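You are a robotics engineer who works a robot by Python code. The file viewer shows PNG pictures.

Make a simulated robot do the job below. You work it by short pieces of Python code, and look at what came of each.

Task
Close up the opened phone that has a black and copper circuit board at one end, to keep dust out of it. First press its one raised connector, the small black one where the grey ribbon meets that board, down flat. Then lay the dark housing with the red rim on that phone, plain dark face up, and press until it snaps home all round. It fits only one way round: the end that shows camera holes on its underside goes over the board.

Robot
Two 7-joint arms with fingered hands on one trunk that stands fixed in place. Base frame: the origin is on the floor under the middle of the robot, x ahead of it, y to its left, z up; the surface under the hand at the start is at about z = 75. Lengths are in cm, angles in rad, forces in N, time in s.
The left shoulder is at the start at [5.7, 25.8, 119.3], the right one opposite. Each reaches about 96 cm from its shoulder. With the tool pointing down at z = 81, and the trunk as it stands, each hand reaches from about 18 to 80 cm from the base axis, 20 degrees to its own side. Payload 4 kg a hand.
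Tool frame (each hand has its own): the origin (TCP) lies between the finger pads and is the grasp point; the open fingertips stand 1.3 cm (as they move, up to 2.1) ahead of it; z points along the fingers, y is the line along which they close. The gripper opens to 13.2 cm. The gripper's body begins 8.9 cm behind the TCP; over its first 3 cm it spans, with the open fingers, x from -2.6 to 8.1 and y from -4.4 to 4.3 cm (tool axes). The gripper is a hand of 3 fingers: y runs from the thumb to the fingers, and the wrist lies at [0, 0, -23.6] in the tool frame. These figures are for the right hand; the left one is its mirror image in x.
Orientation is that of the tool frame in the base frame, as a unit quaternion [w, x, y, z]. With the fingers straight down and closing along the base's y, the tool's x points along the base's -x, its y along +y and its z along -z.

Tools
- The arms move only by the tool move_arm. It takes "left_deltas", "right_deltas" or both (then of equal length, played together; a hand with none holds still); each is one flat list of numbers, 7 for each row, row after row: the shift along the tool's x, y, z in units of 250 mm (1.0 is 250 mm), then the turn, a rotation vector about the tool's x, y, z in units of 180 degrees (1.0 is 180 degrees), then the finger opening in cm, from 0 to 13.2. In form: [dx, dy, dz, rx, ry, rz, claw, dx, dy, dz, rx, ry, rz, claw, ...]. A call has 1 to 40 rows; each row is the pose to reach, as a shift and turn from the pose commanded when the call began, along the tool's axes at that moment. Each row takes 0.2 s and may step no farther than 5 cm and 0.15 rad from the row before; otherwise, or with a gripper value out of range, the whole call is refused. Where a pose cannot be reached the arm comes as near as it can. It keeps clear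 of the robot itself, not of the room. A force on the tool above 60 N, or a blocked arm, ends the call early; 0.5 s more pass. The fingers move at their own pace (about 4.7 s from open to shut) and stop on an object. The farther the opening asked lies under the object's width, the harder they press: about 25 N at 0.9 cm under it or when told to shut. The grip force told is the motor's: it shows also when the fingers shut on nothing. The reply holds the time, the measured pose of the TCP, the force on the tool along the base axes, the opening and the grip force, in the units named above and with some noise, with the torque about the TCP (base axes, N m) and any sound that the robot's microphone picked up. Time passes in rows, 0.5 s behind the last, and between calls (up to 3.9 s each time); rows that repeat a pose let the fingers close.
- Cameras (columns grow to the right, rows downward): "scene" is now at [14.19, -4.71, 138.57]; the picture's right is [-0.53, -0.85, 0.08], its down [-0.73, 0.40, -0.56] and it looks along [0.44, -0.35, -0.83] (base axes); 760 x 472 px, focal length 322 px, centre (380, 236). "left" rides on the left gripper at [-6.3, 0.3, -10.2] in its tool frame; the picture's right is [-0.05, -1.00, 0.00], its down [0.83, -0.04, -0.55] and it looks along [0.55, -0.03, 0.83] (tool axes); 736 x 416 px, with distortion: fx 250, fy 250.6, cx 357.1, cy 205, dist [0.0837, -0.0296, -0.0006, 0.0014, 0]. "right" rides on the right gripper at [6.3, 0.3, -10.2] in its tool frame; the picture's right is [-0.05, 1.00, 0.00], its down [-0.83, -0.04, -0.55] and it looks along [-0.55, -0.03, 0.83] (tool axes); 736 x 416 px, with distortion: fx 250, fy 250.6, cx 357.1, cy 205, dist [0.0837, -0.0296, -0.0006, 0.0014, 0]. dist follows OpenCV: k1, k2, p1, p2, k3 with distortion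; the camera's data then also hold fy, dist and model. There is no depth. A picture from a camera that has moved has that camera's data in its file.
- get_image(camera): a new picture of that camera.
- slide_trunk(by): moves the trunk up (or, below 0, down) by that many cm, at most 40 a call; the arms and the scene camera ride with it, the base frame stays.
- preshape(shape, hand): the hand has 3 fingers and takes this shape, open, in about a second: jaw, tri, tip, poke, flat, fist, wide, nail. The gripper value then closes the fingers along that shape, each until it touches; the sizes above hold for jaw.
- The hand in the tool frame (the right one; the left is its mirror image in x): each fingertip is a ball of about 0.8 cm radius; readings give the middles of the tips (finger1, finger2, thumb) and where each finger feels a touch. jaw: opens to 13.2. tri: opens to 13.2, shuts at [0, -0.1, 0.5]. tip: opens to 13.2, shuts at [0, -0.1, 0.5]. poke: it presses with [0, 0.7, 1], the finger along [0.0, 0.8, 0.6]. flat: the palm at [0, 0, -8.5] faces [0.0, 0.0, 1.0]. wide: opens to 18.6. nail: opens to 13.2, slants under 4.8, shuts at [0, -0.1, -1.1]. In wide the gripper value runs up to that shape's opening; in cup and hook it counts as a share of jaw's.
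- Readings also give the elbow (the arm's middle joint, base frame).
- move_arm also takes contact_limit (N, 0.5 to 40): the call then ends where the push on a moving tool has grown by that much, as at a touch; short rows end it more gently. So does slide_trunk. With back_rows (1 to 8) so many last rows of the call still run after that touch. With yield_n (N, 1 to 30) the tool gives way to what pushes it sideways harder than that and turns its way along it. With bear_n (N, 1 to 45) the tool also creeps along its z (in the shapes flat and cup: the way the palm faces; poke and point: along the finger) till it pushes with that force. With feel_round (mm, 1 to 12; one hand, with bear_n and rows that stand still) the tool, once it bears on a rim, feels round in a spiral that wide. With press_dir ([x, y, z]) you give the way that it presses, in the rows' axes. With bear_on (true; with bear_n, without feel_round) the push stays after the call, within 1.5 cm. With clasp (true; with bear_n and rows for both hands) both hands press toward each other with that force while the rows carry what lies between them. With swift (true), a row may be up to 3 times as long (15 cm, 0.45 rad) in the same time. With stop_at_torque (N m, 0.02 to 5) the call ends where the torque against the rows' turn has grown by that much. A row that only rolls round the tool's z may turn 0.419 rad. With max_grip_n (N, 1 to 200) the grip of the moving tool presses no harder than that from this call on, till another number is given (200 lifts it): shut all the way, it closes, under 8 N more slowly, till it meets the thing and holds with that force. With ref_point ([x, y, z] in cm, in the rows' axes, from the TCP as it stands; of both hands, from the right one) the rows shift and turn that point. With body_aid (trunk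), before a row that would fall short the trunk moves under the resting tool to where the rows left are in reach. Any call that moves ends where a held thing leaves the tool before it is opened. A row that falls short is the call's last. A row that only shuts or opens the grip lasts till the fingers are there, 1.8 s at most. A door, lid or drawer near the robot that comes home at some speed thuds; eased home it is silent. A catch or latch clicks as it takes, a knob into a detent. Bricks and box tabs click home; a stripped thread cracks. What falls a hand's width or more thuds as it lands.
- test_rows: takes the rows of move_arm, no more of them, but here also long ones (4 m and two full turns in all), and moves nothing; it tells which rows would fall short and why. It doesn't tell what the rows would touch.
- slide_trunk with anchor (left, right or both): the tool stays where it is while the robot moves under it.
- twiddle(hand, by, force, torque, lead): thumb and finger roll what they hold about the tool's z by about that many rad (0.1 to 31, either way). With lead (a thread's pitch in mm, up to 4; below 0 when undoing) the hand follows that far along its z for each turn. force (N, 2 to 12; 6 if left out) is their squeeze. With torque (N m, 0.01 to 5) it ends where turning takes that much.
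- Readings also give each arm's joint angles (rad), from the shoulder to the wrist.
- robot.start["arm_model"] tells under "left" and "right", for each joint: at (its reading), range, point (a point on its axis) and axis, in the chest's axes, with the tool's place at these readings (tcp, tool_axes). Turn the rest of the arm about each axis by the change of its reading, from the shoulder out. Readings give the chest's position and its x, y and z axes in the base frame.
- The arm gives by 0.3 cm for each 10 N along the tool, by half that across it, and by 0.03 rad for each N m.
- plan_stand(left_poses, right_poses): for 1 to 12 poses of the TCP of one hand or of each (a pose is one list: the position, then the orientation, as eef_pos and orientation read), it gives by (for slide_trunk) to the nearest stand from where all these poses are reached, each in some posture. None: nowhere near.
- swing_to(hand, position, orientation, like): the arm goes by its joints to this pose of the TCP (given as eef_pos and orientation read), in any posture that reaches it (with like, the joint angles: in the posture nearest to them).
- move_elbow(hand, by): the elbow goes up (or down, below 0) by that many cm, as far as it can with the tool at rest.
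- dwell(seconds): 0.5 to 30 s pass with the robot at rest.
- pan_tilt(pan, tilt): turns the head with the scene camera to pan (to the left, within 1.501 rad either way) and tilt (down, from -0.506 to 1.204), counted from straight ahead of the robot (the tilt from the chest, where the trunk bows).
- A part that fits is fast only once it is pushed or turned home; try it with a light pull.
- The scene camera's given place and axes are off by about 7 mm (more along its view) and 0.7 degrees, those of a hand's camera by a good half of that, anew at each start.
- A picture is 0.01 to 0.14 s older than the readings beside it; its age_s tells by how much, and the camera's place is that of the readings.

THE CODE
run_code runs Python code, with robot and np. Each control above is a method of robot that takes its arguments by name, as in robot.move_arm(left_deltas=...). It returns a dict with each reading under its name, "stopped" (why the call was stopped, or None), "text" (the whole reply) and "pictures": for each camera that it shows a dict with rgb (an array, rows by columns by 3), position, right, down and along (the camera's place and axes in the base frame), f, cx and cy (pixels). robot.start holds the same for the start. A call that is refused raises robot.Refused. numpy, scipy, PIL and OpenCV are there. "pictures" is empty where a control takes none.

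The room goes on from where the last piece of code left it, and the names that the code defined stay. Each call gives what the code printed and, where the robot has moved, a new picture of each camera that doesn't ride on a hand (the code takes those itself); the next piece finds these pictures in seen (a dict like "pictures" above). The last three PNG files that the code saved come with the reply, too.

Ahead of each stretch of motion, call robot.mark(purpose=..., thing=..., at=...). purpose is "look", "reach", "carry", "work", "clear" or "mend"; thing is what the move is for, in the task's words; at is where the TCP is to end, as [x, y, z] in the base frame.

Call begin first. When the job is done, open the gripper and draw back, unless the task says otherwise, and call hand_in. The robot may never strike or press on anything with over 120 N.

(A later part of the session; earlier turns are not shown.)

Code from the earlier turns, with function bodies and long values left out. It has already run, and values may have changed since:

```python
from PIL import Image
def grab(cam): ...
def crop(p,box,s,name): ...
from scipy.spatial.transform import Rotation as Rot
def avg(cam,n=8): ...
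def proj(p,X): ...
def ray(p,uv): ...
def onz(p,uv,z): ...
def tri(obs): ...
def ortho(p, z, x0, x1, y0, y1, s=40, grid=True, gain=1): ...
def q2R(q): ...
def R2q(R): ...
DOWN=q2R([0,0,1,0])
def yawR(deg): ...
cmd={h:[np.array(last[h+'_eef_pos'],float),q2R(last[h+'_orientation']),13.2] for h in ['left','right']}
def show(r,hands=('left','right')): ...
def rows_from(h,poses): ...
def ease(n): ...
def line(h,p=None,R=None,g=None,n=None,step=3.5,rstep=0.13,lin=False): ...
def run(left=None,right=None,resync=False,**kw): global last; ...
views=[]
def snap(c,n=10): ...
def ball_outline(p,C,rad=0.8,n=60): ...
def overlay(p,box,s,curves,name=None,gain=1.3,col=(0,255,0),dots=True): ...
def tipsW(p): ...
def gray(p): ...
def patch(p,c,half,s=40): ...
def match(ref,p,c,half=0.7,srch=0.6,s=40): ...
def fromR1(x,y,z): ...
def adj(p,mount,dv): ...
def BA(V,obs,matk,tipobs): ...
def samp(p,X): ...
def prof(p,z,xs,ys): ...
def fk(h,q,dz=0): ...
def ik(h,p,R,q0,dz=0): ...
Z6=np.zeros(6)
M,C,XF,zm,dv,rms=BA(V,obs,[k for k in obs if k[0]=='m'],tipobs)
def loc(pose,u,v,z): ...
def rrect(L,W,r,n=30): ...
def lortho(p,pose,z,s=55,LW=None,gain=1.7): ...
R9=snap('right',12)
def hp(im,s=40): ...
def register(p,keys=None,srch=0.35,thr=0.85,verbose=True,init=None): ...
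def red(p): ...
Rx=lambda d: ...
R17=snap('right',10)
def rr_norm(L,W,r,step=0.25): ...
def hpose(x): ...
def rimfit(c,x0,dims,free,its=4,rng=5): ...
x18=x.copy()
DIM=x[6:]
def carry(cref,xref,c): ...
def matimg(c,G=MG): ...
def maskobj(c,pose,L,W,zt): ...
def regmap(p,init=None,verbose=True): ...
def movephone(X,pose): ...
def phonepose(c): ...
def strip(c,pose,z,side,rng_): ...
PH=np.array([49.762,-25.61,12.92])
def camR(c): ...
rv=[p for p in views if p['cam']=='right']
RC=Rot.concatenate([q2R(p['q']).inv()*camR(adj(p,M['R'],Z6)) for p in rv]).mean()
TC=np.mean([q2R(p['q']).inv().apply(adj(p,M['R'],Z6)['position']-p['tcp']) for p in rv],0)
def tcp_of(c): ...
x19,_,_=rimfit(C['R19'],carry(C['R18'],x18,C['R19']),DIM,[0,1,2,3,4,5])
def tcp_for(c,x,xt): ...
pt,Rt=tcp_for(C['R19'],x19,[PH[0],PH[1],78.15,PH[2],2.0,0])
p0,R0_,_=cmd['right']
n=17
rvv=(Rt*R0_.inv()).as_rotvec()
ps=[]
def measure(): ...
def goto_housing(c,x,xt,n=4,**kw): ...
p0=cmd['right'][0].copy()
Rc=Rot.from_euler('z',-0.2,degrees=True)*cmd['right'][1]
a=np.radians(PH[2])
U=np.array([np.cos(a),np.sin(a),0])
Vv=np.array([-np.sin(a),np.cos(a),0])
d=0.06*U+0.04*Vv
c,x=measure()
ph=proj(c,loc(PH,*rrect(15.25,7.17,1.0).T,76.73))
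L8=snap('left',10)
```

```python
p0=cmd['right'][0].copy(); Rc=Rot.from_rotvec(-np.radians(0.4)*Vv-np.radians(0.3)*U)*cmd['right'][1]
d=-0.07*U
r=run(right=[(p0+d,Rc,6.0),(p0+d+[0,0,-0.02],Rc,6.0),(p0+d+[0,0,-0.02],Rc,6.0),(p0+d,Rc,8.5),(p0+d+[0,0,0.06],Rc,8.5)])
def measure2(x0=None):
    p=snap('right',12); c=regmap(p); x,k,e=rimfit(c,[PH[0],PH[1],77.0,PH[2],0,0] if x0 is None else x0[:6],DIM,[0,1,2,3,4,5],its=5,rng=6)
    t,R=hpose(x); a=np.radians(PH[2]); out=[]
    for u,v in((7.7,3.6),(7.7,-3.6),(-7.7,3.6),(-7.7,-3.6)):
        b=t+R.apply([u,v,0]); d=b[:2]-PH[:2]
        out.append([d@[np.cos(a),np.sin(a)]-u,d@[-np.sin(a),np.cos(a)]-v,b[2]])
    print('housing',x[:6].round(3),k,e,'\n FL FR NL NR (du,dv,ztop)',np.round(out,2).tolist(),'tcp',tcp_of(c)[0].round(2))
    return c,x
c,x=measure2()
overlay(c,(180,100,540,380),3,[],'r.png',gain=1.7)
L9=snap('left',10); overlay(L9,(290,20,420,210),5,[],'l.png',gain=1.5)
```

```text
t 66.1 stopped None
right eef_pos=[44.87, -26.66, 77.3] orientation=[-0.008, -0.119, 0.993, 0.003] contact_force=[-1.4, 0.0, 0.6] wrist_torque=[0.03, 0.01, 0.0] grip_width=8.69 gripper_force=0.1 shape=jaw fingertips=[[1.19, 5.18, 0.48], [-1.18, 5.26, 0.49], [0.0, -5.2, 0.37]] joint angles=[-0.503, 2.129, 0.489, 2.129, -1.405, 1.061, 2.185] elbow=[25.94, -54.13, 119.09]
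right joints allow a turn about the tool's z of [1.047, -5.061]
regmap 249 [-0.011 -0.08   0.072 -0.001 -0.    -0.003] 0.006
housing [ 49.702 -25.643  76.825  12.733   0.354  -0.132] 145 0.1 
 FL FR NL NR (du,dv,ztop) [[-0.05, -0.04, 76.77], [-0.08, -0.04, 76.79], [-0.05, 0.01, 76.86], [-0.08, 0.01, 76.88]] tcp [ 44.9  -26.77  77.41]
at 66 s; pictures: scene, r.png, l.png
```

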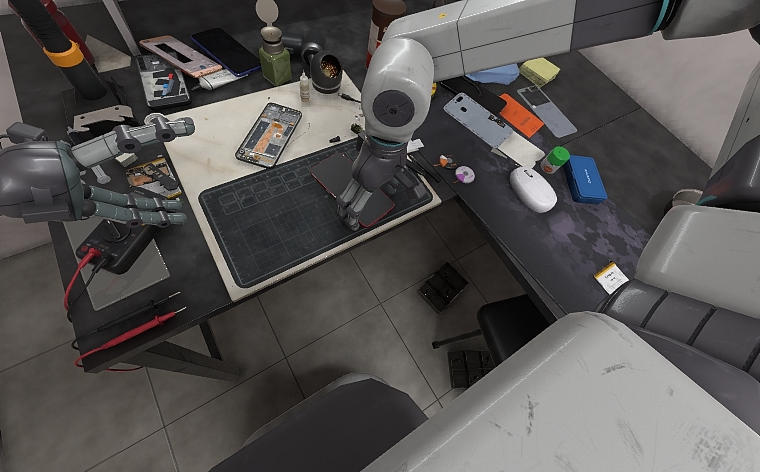

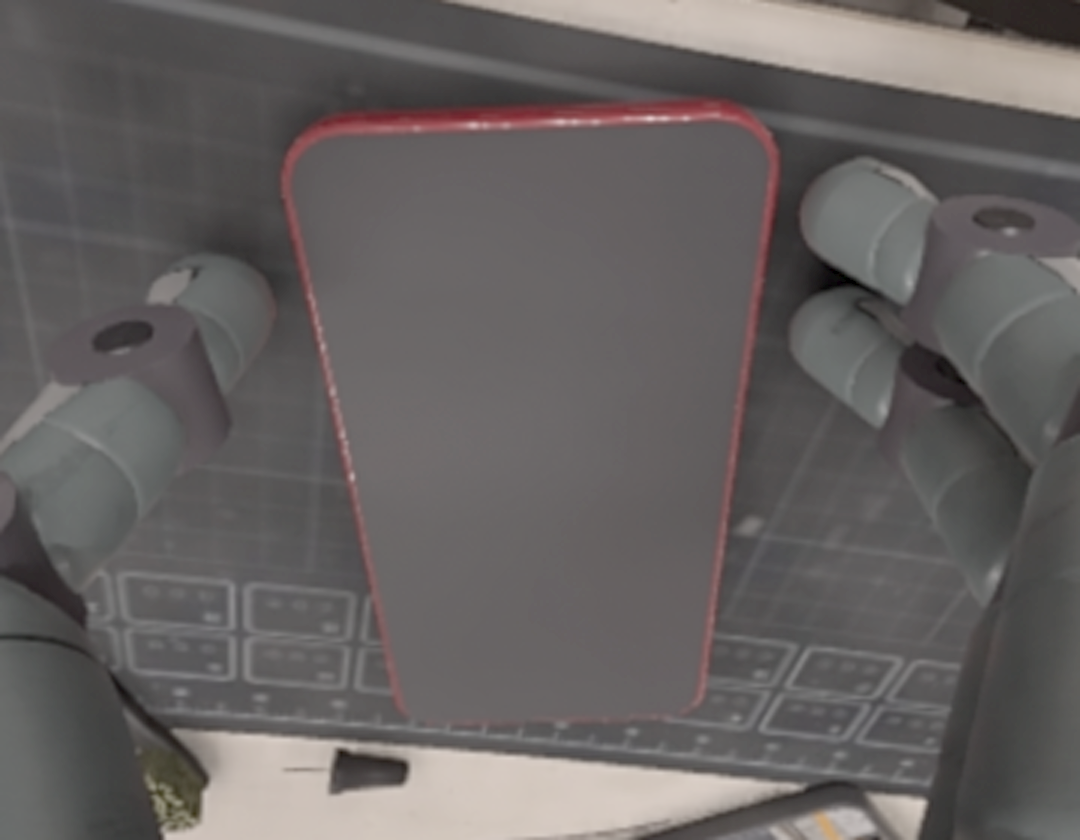

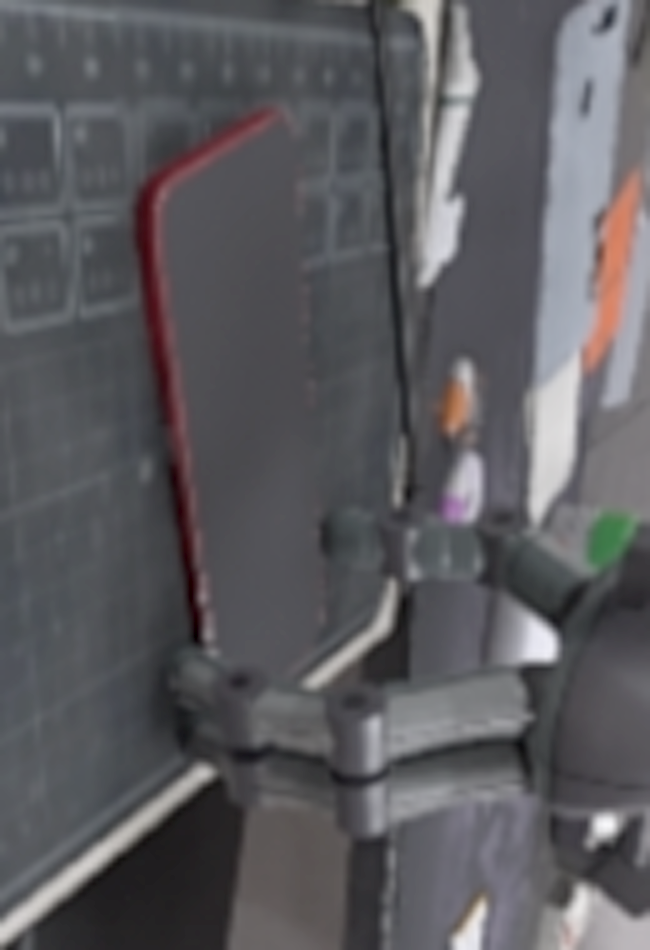

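```python
ctr=np.array([x[0]+0.02,x[1],0]); Rpz=yawR(12.8)
pm,Rm=tcp_of(c); offp=cmd['right'][0]-pm; Rc=Rpz*Rm.inv()*cmd['right'][1]; print(offp)
def at(u,z): return ctr+u*U+[0,0,z]+offp
robot.mark(purpose="work",thing="housing: press it home at the board end",at=list(map(float,ctr+5*U+[0,0,78.0])))
p0=cmd['right'][0].copy()
ps=[(p0+[0,0,0.6],Rc,8.5),(p0+[0,0,1.3]+0.2*U,Rc,8.5)]
for s in ease(10): ps.append((at(-4.7+9.7*s,79.1-0.55*s**2),Rc,3.8))
r=run(right=ps)
c,x=measure2(x)
r=run(right=[(at(5,z),Rc,3.8) for z in np.arange(78.35,76.8,-0.12)],contact_limit=22)
print([l for l in r['text'].split('\n') if not l.startswith(('left','right','chest','head','trunk'))])
c,x=measure2(x)
crop(c,(0,0,736,416),2,'r.png')
L10=snap('left',10); overlay(L10,(290,20,420,210),5,[],'l.png',gain=1.5)
```

```text
[-0.10274744 -0.11209129 -0.07926262]
t 69.0 stopped None
right eef_pos=[54.45, -24.6, 78.45] orientation=[-0.001, -0.113, 0.994, -0.002] contact_force=[0.6, 0.5, 0.6] wrist_torque=[0.03, 0.0, -0.01] grip_width=3.86 gripper_force=0.0 shape=jaw fingertips=[[1.27, 2.72, 0.41], [-1.23, 2.77, 0.5], [0.03, -2.86, 0.38]] joint angles=[-0.661, 2.339, 0.628, 1.831, -1.239, 1.049, 2.082] elbow=[32.03, -48.69, 119.99]
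right joints allow a turn about the tool's z of [1.047, -5.061]
regmap 301 [-0.012 -0.118 -0.068  0.     0.    -0.001] 0.005
housing [ 49.761 -25.626  76.913  12.708   0.618  -0.136] 74 0.09 
 FL FR NL NR (du,dv,ztop) [[0.01, -0.04, 76.82], [-0.02, -0.04, 76.84], [0.01, 0.01, 76.99], [-0.02, 0.01, 77.0]] tcp [ 54.52 -24.58  78.5 ]
t 72.0 stopped stopped in row 13 (right hand): the force on the tool changed by as much as was asked; the commanded pose now lies on the row's line, as far along as the tool got
right eef_pos=[54.58, -24.35, 78.24] orientation=[0.001, -0.113, 0.994, 0.002] contact_force=[1.5, -1.2, 3.2] wrist_torque=[0.14, 0.0, -0.02] grip_width=3.36 gripper_force=0.1 shape=jaw fingertips=[[1.27, 2.71, 0.65], [-1.22, 2.77, 0.67], [-0.06, -2.68, 0.56]] touch=[[1.17, 2.72, 1.48], [-1.03, 2.77, 1.5], None] joint angles=[-0.665, 2.34, 0.625, 1.827, -1.236, 1.035, 2.075] elbow=[32.13, -48.84, 120.2]
right joints allow a turn about the tool's z of [1.047, -5.061]
heard snap
stopped in row 13 (right hand) the force on the tool changed by as much as was asked; the commanded pose now lies on the row's line, as far along as the tool got
['t: 72.0', 'heard: snap', "stopped in row 13 (right hand): the force on the tool changed by as much as was asked; the commanded pose now lies on the row's line, as far along as the tool got"]
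regmap 297 [-0.017  0.049  0.067 -0.     0.001  0.   ] 0.005
housing [ 49.796 -25.589  76.955  12.704   0.773  -0.205] 75 0.09 
 FL FR NL NR (du,dv,ztop) [[0.05, -0.02, 76.84], [0.02, -0.02, 76.86], [0.05, 0.04, 77.05], [0.03, 0.04, 77.07]] tcp [ 54.67 -24.49  78.28]
at 72 s; pictures: scene, r.png, l.png
```

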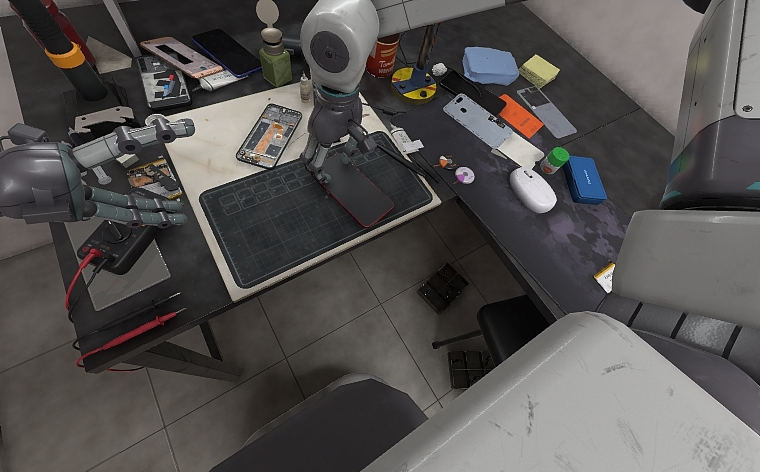

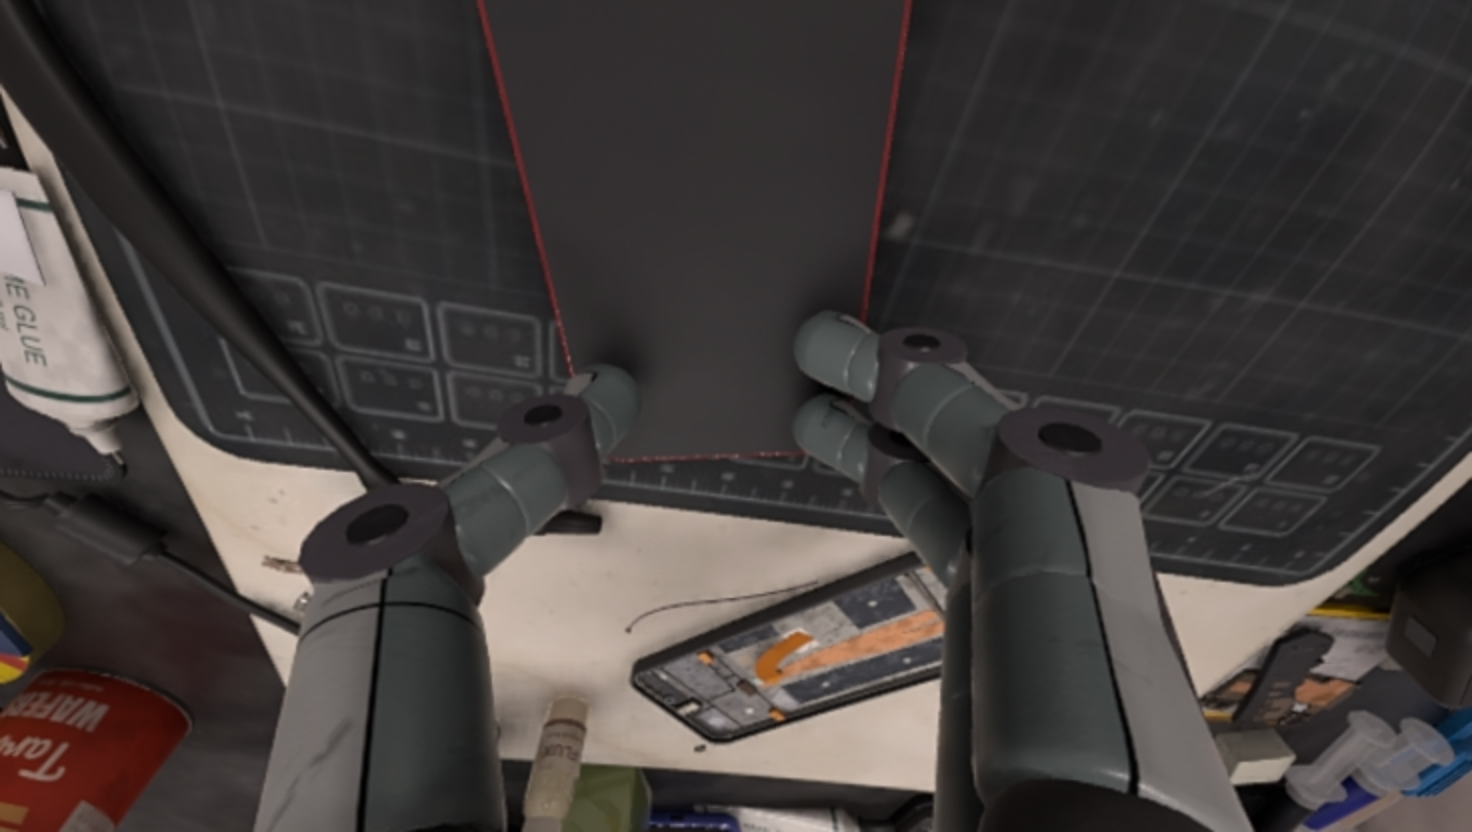

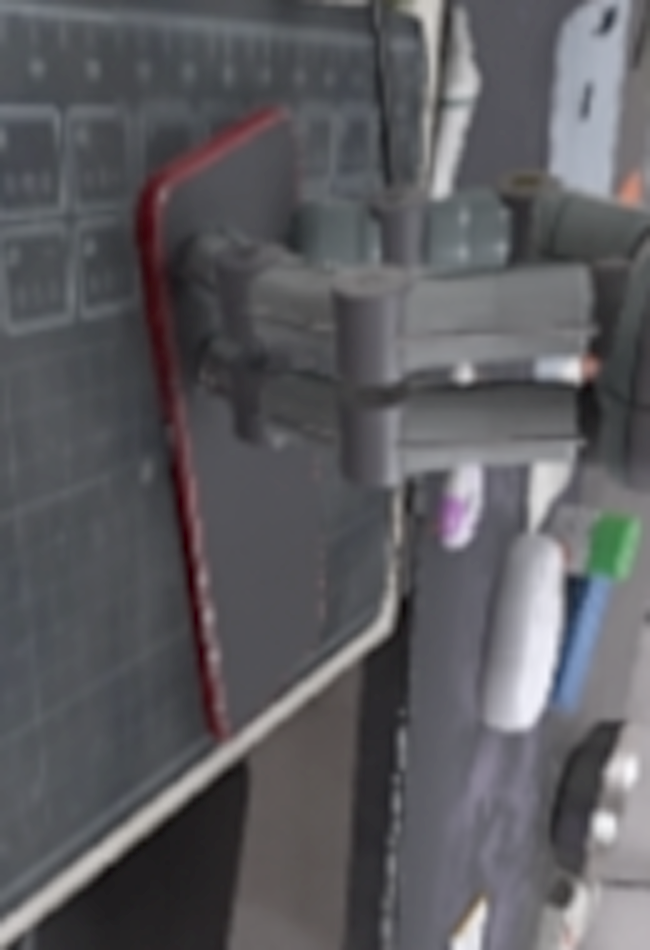

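```python
Rth=Rot.from_rotvec(np.radians(2.0)*U)*Rc
r=run(right=[(at(5,z),Rth,3.8) for z in np.arange(78.05,76.7,-0.15)],contact_limit=19)
Rb=Rot.from_rotvec(np.radians(0.9)*U)*Rc
def press(u0,u1):
    robot.mark(purpose="work",thing="housing: press it home all round",at=list(map(float,ctr+u1*U+[0,0,78.1])))
    ps=[(at(u0,78.6),Rb,3.8)]+[(at(u0+(u1-u0)*s,78.55+0.35*np.sin(np.pi*(0.25+0.75*s))),Rb,3.8) for s in ease(5)]
    run(right=ps)
    r=run(right=[(at(u1,z),Rb,3.8) for z in np.arange(78.35,76.6,-0.15)],contact_limit=22)
    return r
r=press(5,0); c,x=measure2(x)
r=press(0,-5); c,x=measure2(x)
crop(c,(0,0,736,416),2,'r.png')
L11=snap('left',10); overlay(L11,(290,20,420,210),5,[],'l.png',gain=1.5)
```

```text
t 74.0 stopped stopped in row 8 (right hand): the force on the tool changed by as much as was asked; the commanded pose now lies on the row's line, as far along as the tool got
right eef_pos=[54.69, -24.64, 78.21] orientation=[0.002, -0.113, 0.994, 0.007] contact_force=[0.3, 0.9, 4.5] wrist_torque=[-0.12, -0.03, 0.05] grip_width=3.65 gripper_force=0.0 shape=jaw fingertips=[[1.21, 2.7, 0.49], [-1.15, 2.75, 0.51], [-0.01, -2.76, 0.48]] touch=[None, None, [0.3, -3.16, 1.48]] joint angles=[-0.661, 2.33, 0.618, 1.826, -1.23, 1.026, 2.061] elbow=[32.02, -49.07, 120.25]
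right joints allow a turn about the tool's z of [1.047, -5.061]
stopped in row 8 (right hand) the force on the tool changed by as much as was asked; the commanded pose now lies on the row's line, as far along as the tool got
t 75.6 stopped None
right eef_pos=[49.61, -25.81, 78.4] orientation=[0.002, -0.114, 0.993, 0.008] contact_force=[-0.1, -0.3, -0.1] wrist_torque=[0.0, -0.02, -0.01] grip_width=3.88 gripper_force=0.0 shape=jaw fingertips=[[1.21, 2.7, 0.49], [-1.15, 2.75, 0.51], [0.0, -2.77, 0.38]] joint angles=[-0.559, 2.229, 0.539, 1.997, -1.307, 1.023, 2.129] elbow=[28.61, -51.72, 120.58]
right joints allow a turn about the tool's z of [1.047, -5.061]
t 77.8 stopped stopped in row 8 (right hand): the force on the tool changed by as much as was asked; the commanded pose now lies on the row's line, as far along as the tool got
right eef_pos=[49.84, -25.73, 78.24] orientation=[0.0, -0.112, 0.994, 0.005] contact_force=[1.1, -0.1, 4.2] wrist_torque=[-0.09, -0.03, 0.01] grip_width=3.65 gripper_force=0.1 shape=jaw fingertips=[[1.19, 2.84, 0.53], [-1.15, 2.75, 0.51], [0.0, -2.77, 0.38]] touch=[[1.35, 2.67, 1.46], None, [0.12, -3.12, 1.51]] joint angles=[-0.56, 2.243, 0.536, 1.99, -1.304, 1.023, 2.133] elbow=[28.91, -51.81, 120.65]
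right joints allow a turn about the tool's z of [1.047, -5.061]
stopped in row 8 (right hand) the force on the tool changed by as much as was asked; the commanded pose now lies on the row's line, as far along as the tool got
regmap 333 [ 0.065  0.006 -0.04  -0.001 -0.    -0.001] 0.005
housing [ 49.762 -25.6    76.895  12.703   0.48   -0.055] 105 0.1 
 FL FR NL NR (du,dv,ztop) [[0.02, -0.02, 76.83], [-0.01, -0.02, 76.83], [0.02, 0.04, 76.96], [-0.01, 0.04, 76.96]] tcp [ 49.84 -25.84  78.23]
t 79.5 stopped None
right eef_pos=[44.52, -26.94, 78.3] orientation=[0.0, -0.112, 0.994, 0.012] contact_force=[0.5, 0.8, -0.5] wrist_torque=[0.01, -0.04, -0.03] grip_width=3.73 gripper_force=0.1 shape=jaw fingertips=[[1.11, 2.67, 0.62], [-1.15, 2.75, 0.51], [0.0, -2.77, 0.38]] joint angles=[-0.438, 2.112, 0.436, 2.15, -1.391, 1.044, 2.18] elbow=[24.73, -54.28, 119.59]
right joints allow a turn about the tool's z of [1.047, -5.061]
t 81.6 stopped stopped in row 8 (right hand): the force on the tool changed by as much as was asked; the commanded pose now lies on the row's line, as far along as the tool got
right eef_pos=[44.65, -27.0, 78.21] orientation=[0.0, -0.111, 0.994, 0.003] contact_force=[0.0, -1.2, 4.4] wrist_torque=[-0.16, 0.0, 0.02] grip_width=3.71 gripper_force=0.1 shape=jaw fingertips=[[1.18, 2.66, 0.47], [-1.15, 2.75, 0.51], [0.06, -2.81, 0.44]] touch=[None, None, [0.06, -3.11, 1.45]] joint angles=[-0.44, 2.133, 0.436, 2.149, -1.395, 1.042, 2.196] elbow=[25.11, -54.11, 120.05]
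right joints allow a turn about the tool's z of [1.047, -5.061]
stopped in row 8 (right hand) the force on the tool changed by as much as was asked; the commanded pose now lies on the row's line, as far along as the tool got
regmap 280 [-0.057  0.013 -0.15  -0.001  0.001  0.002] 0.005
housing [ 49.748 -25.589  76.836  12.704   0.253  -0.084] 119 0.1 
 FL FR NL NR (du,dv,ztop) [[0.0, -0.01, 76.8], [-0.02, -0.01, 76.81], [0.0, 0.05, 76.87], [-0.02, 0.05, 76.88]] tcp [ 44.73 -27.05  78.23]
at 82 s; pictures: scene, r.png, l.png
```

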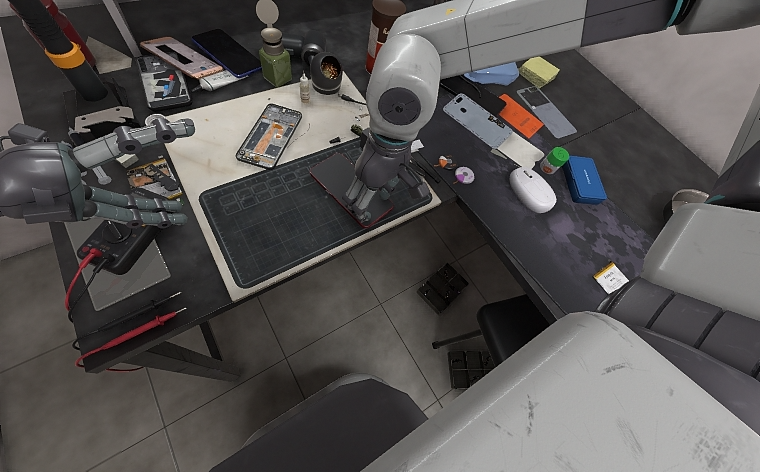

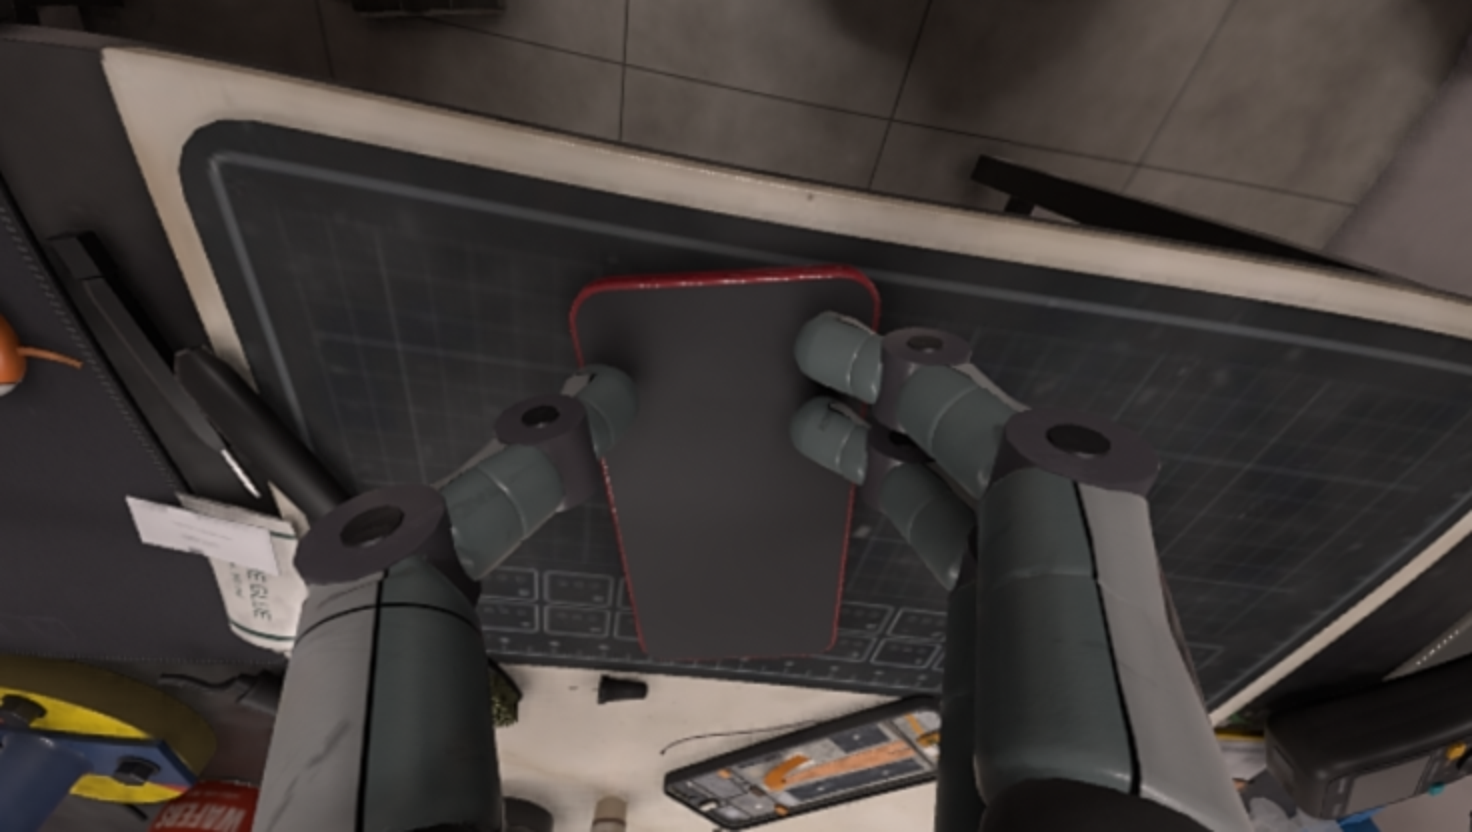

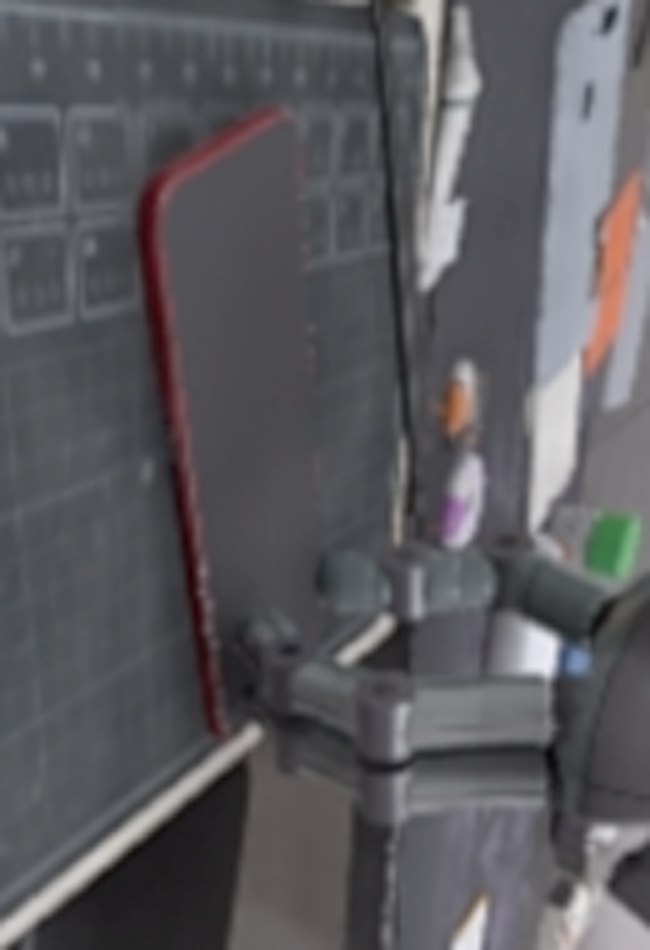

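```python
def rl(d): return Rot.from_rotvec(np.radians(d)*U)*cmd['right'][1]
p0=cmd['right'][0].copy()
ps=[(p0+[0,0,dz],rl(d),3.8) for dz,d in[(-.2,0),(-.4,0.5),(-.55,1.2),(-.6,1.8),(-.6,1.8),(-.6,1.0),(-.6,-0.5),(-.6,-2),(-.6,-3),(-.6,-3.2),(-.6,-3.2)]]
r=run(right=ps,bear_n=30,resync=True)
c,x=measure2(x)
overlay(c,(180,100,540,380),3,[],'r.png',gain=1.7)
L12=snap('left',10); overlay(L12,(290,20,420,210),5,[],'l.png',gain=1.5)
```

```text
t 84.3 stopped None
right eef_pos=[44.63, -26.84, 78.01] orientation=[0.005, -0.111, 0.994, -0.015] contact_force=[-1.2, -5.0, 31.8] wrist_torque=[0.26, 0.15, 0.02] grip_width=3.46 gripper_force=0.1 shape=jaw fingertips=[[1.26, 2.34, 0.38], [-1.23, 2.39, 0.38], [0.0, -2.7, 0.43]] touch=[[1.35, 2.34, 1.29], [-0.95, 2.3, 1.26], [0.24, -3.08, 1.58]] joint angles=[-0.452, 2.182, 0.442, 2.15, -1.414, 1.031, 2.243] elbow=[26.54, -52.79, 121.12]
right joints allow a turn about the tool's z of [0.873, -5.236]
regmap 276 [ 0.024 -0.079 -0.184 -0.001  0.002 -0.003] 0.005
housing [ 49.77  -25.516  76.831  12.484  -0.027  -0.177] 131 0.1 
 FL FR NL NR (du,dv,ztop) [[0.06, 0.03, 76.82], [0.0, 0.03, 76.85], [0.06, 0.15, 76.82], [0.0, 0.15, 76.84]] tcp [ 44.76 -26.93  78.11]
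at 84 s; pictures: scene, r.png, l.png
```

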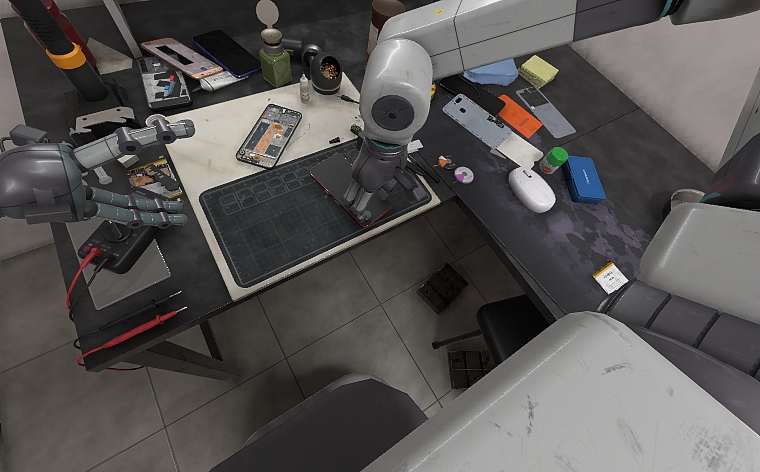

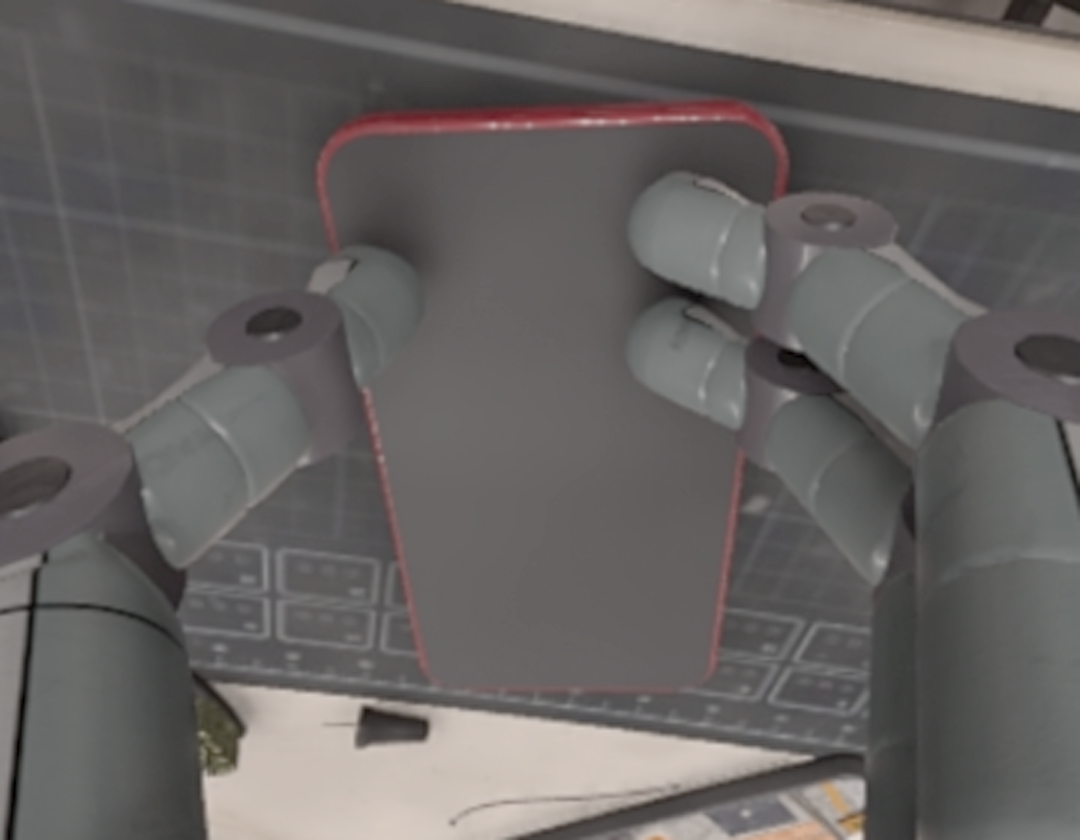

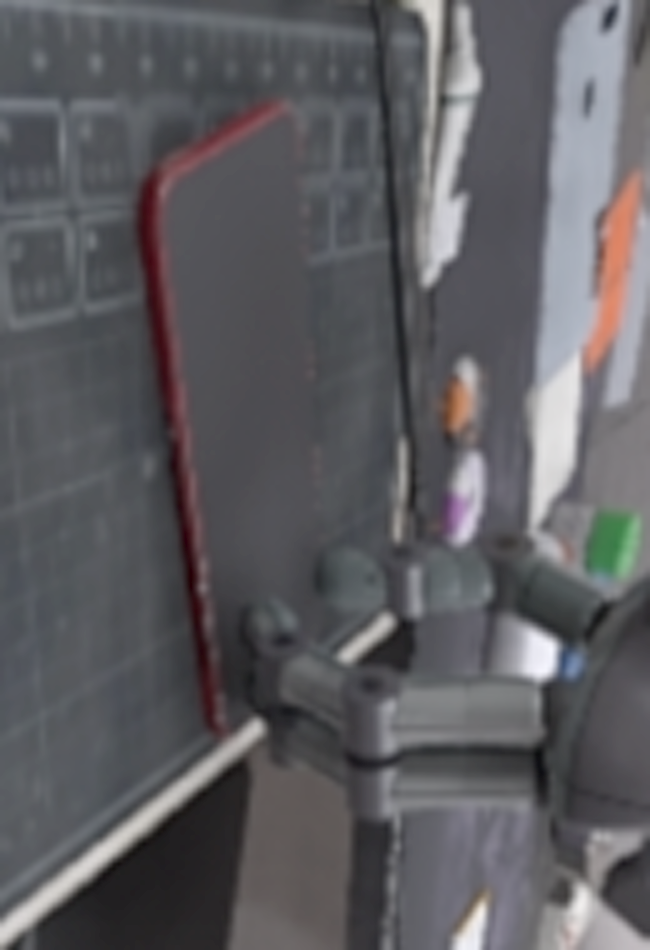

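```python
ctr=np.array([x[0]+0.02,x[1],0]); a=np.radians(12.5); U=np.array([np.cos(a),np.sin(a),0]); Vv=np.array([-np.sin(a),np.cos(a),0])
robot.mark(purpose="work",thing="housing: check the snap with a light pull",at=list(map(float,ctr-4.9*U+[0,0,77.4])))
p0=cmd['right'][0].copy()
ps=[(p0+[0,0,dz],rl(d),g) for dz,d,g in[(0.6,1,3.8),(1.3,2,3.8),(1.8,2.5,3.8),(1.9,2.5,8.4),(1.9,2.5,8.4),(1.9,2.5,8.4),(1.88,2.5,8.4),(1.85,2.5,8.4),(1.8,2.5,8.4),(1.7,2.5,8.4)]]
r=run(right=ps,resync=True)
c,x=measure2(x)
pm,Rm=tcp_of(c); offp=cmd['right'][0]-pm; Rc=yawR(x[3])*Rm.inv()*cmd['right'][1]; ctr=np.array([x[0]+0.02,x[1],0])
if r['right_grip_width']>8.0:
    r=run(right=[(at(-4.9,z),Rc,8.4) for z in [pm[2]-0.1,78.0,77.75,77.6,77.5,77.4,77.3,77.2,77.1,77.0]],contact_limit=3)
    c,x=measure2(x)
overlay(c,(180,100,540,380),3,[],'r.png',gain=1.7)
```

```text
t 86.7 stopped None
right eef_pos=[44.58, -26.92, 78.69] orientation=[0.001, -0.111, 0.994, 0.003] contact_force=[0.3, 0.1, 0.4] wrist_torque=[0.01, 0.0, -0.02] grip_width=8.23 gripper_force=0.0 shape=jaw fingertips=[[1.14, 4.99, 0.53], [-1.24, 5.0, 0.52], [-0.04, -5.12, 0.41]] joint angles=[-0.424, 2.138, 0.431, 2.155, -1.386, 1.044, 2.199] elbow=[24.88, -53.57, 120.53]
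right joints allow a turn about the tool's z of [1.047, -5.236]
regmap 267 [ 0.001 -0.07  -0.012 -0.002  0.    -0.001] 0.006
housing [ 49.767 -25.488  76.842  12.343   0.339  -0.018] 148 0.1 
 FL FR NL NR (du,dv,ztop) [[0.07, 0.04, 76.79], [-0.0, 0.04, 76.8], [0.07, 0.2, 76.89], [-0.0, 0.2, 76.89]] tcp [ 44.63 -26.94  78.68]
t 89.2 stopped stopped in row 10 (right hand): the force on the tool changed by as much as was asked; the commanded pose now lies on the row's line, as far along as the tool got
right eef_pos=[45.05, -26.52, 77.41] orientation=[0.001, -0.112, 0.994, 0.005] contact_force=[-0.4, -0.4, 1.8] wrist_torque=[0.06, 0.04, 0.02] grip_width=8.19 gripper_force=0.0 shape=jaw fingertips=[[1.14, 4.99, 0.53], [-1.24, 5.0, 0.52], [-0.04, -5.12, 0.41]] touch=[[1.16, 5.23, 1.38], None, None] joint angles=[-0.471, 2.171, 0.44, 2.135, -1.391, 1.002, 2.208] elbow=[26.5, -52.98, 120.35]
right joints allow a turn about the tool's z of [0.873, -5.236]
stopped in row 10 (right hand) the force on the tool changed by as much as was asked; the commanded pose now lies on the row's line, as far along as the tool got
regmap 247 [-0.007 -0.103 -0.062  0.     0.001 -0.002] 0.006
housing [ 49.744 -25.499  76.858  12.379   0.416  -0.163] 143 0.1 
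 FL FR NL NR (du,dv,ztop) [[0.04, 0.04, 76.79], [-0.03, 0.04, 76.81], [0.04, 0.18, 76.9], [-0.03, 0.19, 76.92]] tcp [ 44.99 -26.57  77.35]
at 89 s; pictures: scene, r.png
```

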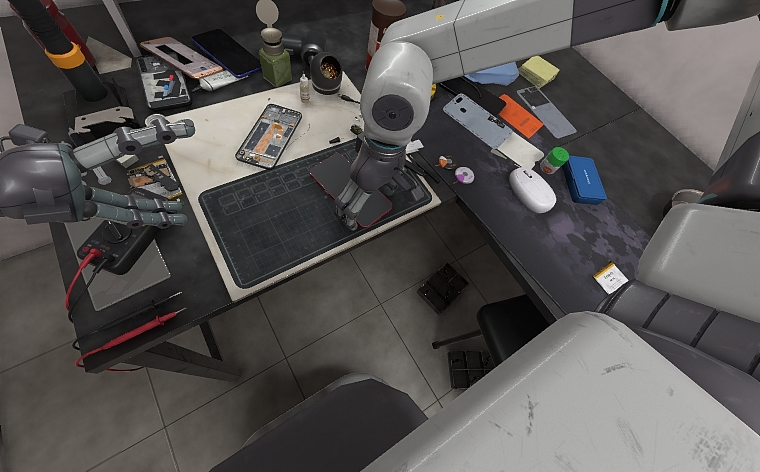

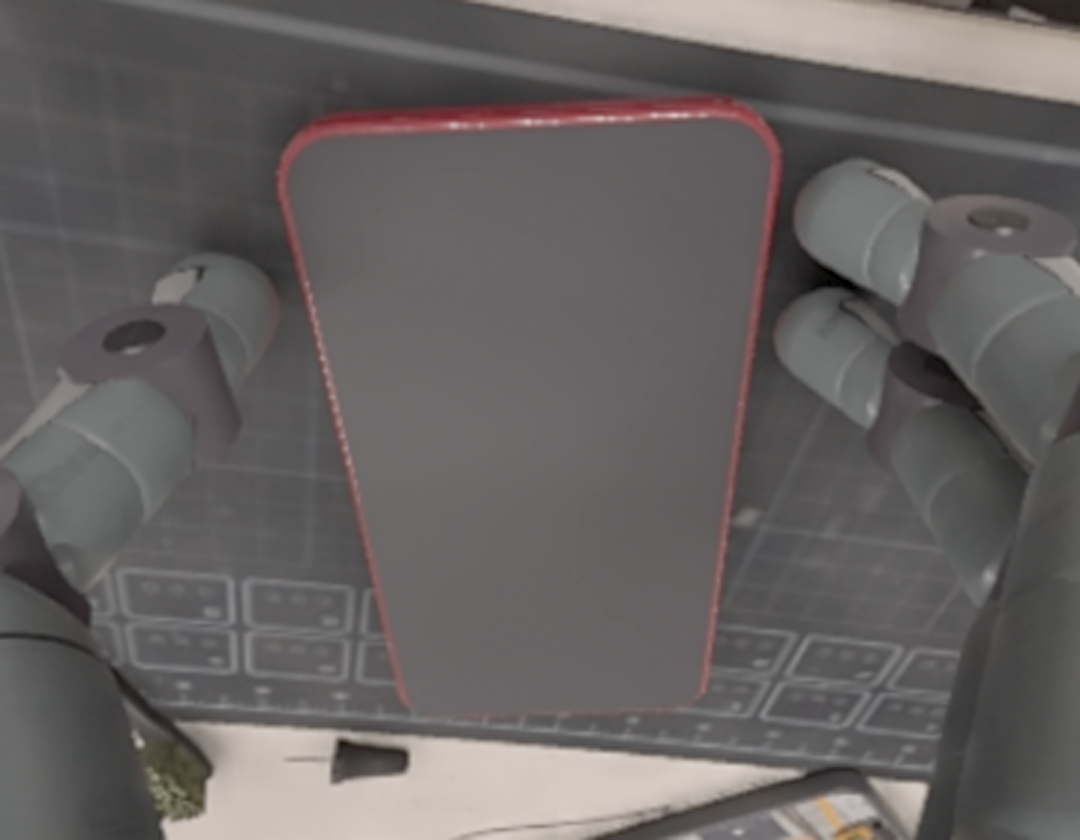

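```python
print('flat-on-mat reference',[rimfit(regmap(p,verbose=False),x0,DIM,[0,1,2,3,4,5],its=5,rng=6)[0][:6].round(2) for p,x0 in((R17,[43.15,-16.1,76.7,0,0,0]),(R9,[49.98,-16.05,76.7,0,0,0]))])
cb=c; Lb=snap('left',12)
p0=cmd['right'][0].copy(); Rc=cmd['right'][1]
r=run(right=[(p0+[0,0,-0.08],Rc,6.5)]*3,bear_n=4,max_grip_n=7,resync=True)
p0=cmd['right'][0].copy(); Rc=cmd['right'][1]
r=run(right=[(p0+[0,0,dz],Rc,6.5) for dz in(0.2,0.45,0.7,0.7,0.7)],resync=True)
c,x=measure2(x)
Image.fromarray(np.vstack([overlay(q,(240,110,480,220),5,[],gain=1.8) for q in(cb,c)])).save('r.png')
L13=snap('left',12); Image.fromarray(np.hstack([overlay(q,(300,30,380,190),6,[],gain=1.7) for q in(Lb,L13)])).save('l.png')
```

```text
flat-on-mat reference [array([ 43.11, -16.1 ,  76.76,  -0.39,   0.45,  -0.07]), array([ 49.96, -16.05,  76.78,   0.02,   0.33,  -0.09])]
t 91.0 stopped None
right eef_pos=[45.0, -26.52, 77.41] orientation=[0.002, -0.111, 0.994, 0.006] contact_force=[0.5, 1.6, 3.1] mean force=[-0.12, 1.17, 3.31] wrist_torque=[0.15, 0.06, 0.01] grip_width=7.15 gripper_force=6.9 shape=jaw fingertips=[[1.19, 4.42, 0.46], [-1.19, 4.38, 0.53], [0.0, -4.47, 0.45]] touch=[[1.19, 4.16, 0.85], [-1.09, 4.04, 0.9], [0.05, -3.83, 0.63]] joint angles=[-0.469, 2.168, 0.436, 2.136, -1.393, 1.002, 2.208] elbow=[26.5, -52.98, 120.35]
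right joints allow a turn about the tool's z of [0.873, -5.236]
t 92.1 stopped None
right eef_pos=[44.88, -26.45, 77.88] orientation=[0.001, -0.113, 0.994, 0.002] contact_force=[0.3, 0.3, -0.2] mean force=[0.17, 0.13, -0.89] wrist_torque=[0.0, 0.04, -0.01] grip_width=7.11 gripper_force=6.9 shape=jaw fingertips=[[1.16, 4.28, 0.5], [-1.23, 4.39, 0.39], [-0.03, -4.54, 0.38]] touch=[[1.27, 3.7, 0.63], [-1.12, 3.75, 0.66], [-0.02, -3.87, 0.63]] joint angles=[-0.456, 2.168, 0.438, 2.142, -1.386, 1.014, 2.208] elbow=[26.0, -53.21, 120.88]
right joints allow a turn about the tool's z of [0.873, -5.236]
regmap 262 [-0.008 -0.137 -0.03  -0.     0.001 -0.001] 0.006
housing [ 49.743 -25.603  77.127  12.631   2.471  -0.287] 134 0.1 
 FL FR NL NR (du,dv,ztop) [[-0.01, -0.03, 76.78], [-0.04, -0.03, 76.81], [0.01, 0.05, 77.44], [-0.03, 0.05, 77.48]] tcp [ 44.94 -26.57  77.86]
at 92 s; pictures: scene, r.png, l.png
```

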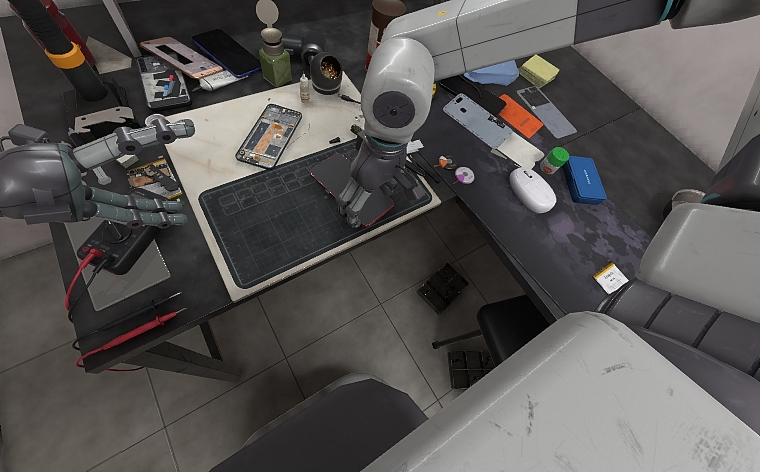

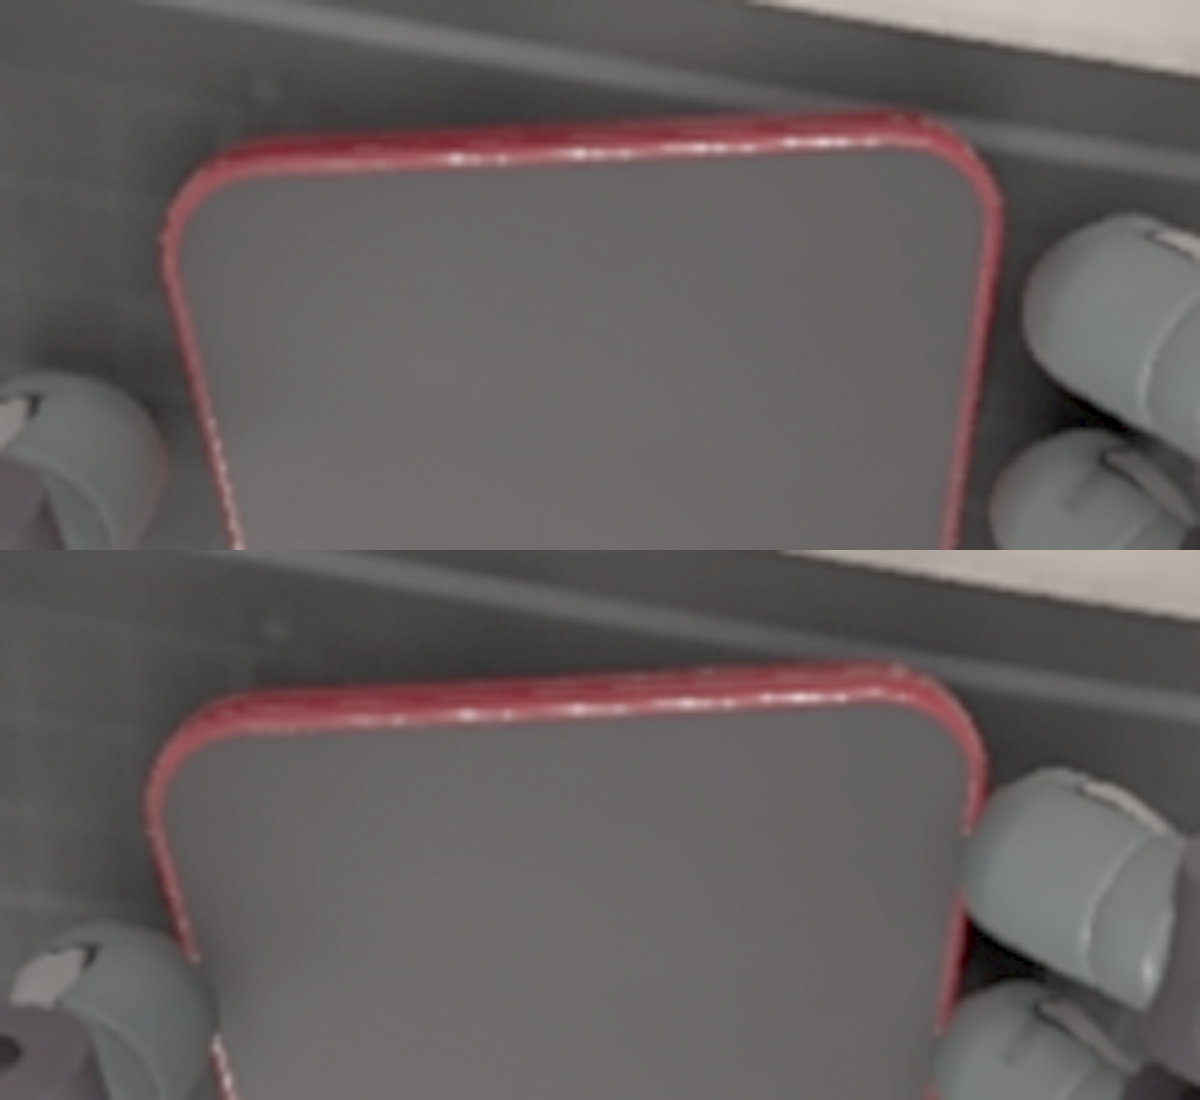

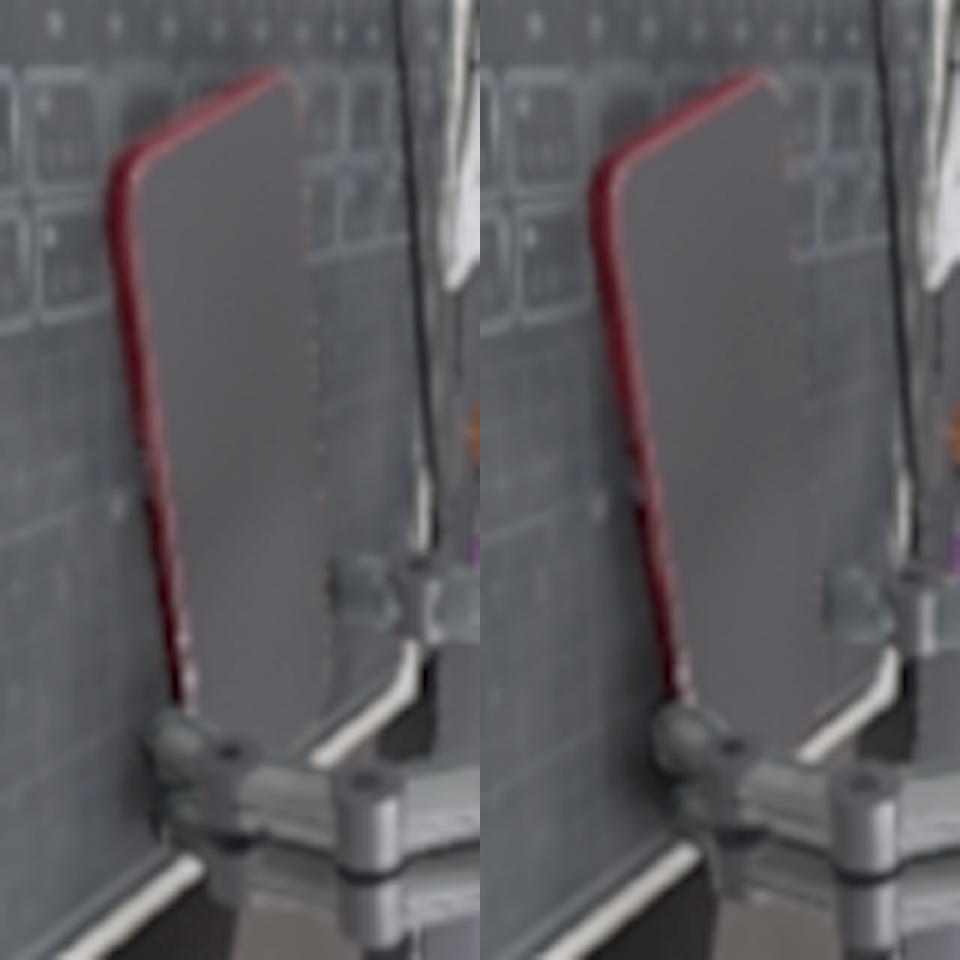

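```python
Image.fromarray(np.hstack([overlay(q,(300,30,380,190),6,[],gain=1.7) for q in(L8,L13)])).save('cmp.png')
p0=cmd['right'][0].copy(); Rc=cmd['right'][1]
robot.mark(purpose="clear",thing="closed phone",at=list(map(float,p0+[0,0,6])))
ps=[(p0+[0,0,dz],Rc,g) for dz,g in[(-0.15,6.5),(-0.35,6.5),(-0.48,6.5),(-0.48,6.5),(-0.48,8.6),(-0.3,9.5),(0.4,10.5),(1.8,11.5),(3.6,12.5),(5.2,13.2),(6,13.2)]]
r=run(right=ps,resync=True)
c,x=measure2([49.74,-25.6,76.85,12.6,0,0])
crop(c,(0,0,736,416),2,'r.png')
L14=snap('left',12); overlay(L14,(290,20,420,210),5,[],'l.png',gain=1.5)
```

```text
t 95.6 stopped None
right eef_pos=[44.9, -26.49, 83.85] orientation=[-0.001, -0.108, 0.994, 0.0] contact_force=[-0.3, 0.4, -0.2] wrist_torque=[0.0, 0.0, 0.02] grip_width=13.16 gripper_force=0.1 shape=jaw fingertips=[[1.24, 7.38, 0.49], [-1.25, 7.36, 0.47], [0.05, -7.45, 0.41]] joint angles=[-0.305, 2.131, 0.452, 2.162, -1.288, 1.148, 2.171] elbow=[23.6, -54.03, 122.34]
right joints allow a turn about the tool's z of [1.047, -5.236]
regmap 420 [-0.04  -0.048 -0.056  0.     0.    -0.001] 0.007
housing [ 49.788 -25.619  76.742  12.679   0.205  -0.23 ] 148 0.1 
 FL FR NL NR (du,dv,ztop) [[0.04, -0.05, 76.7], [0.01, -0.05, 76.73], [0.04, 0.02, 76.76], [0.01, 0.02, 76.78]] tcp [ 44.9  -26.55  83.8 ]
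at 96 s; pictures: scene, cmp.png, r.png, l.png
```

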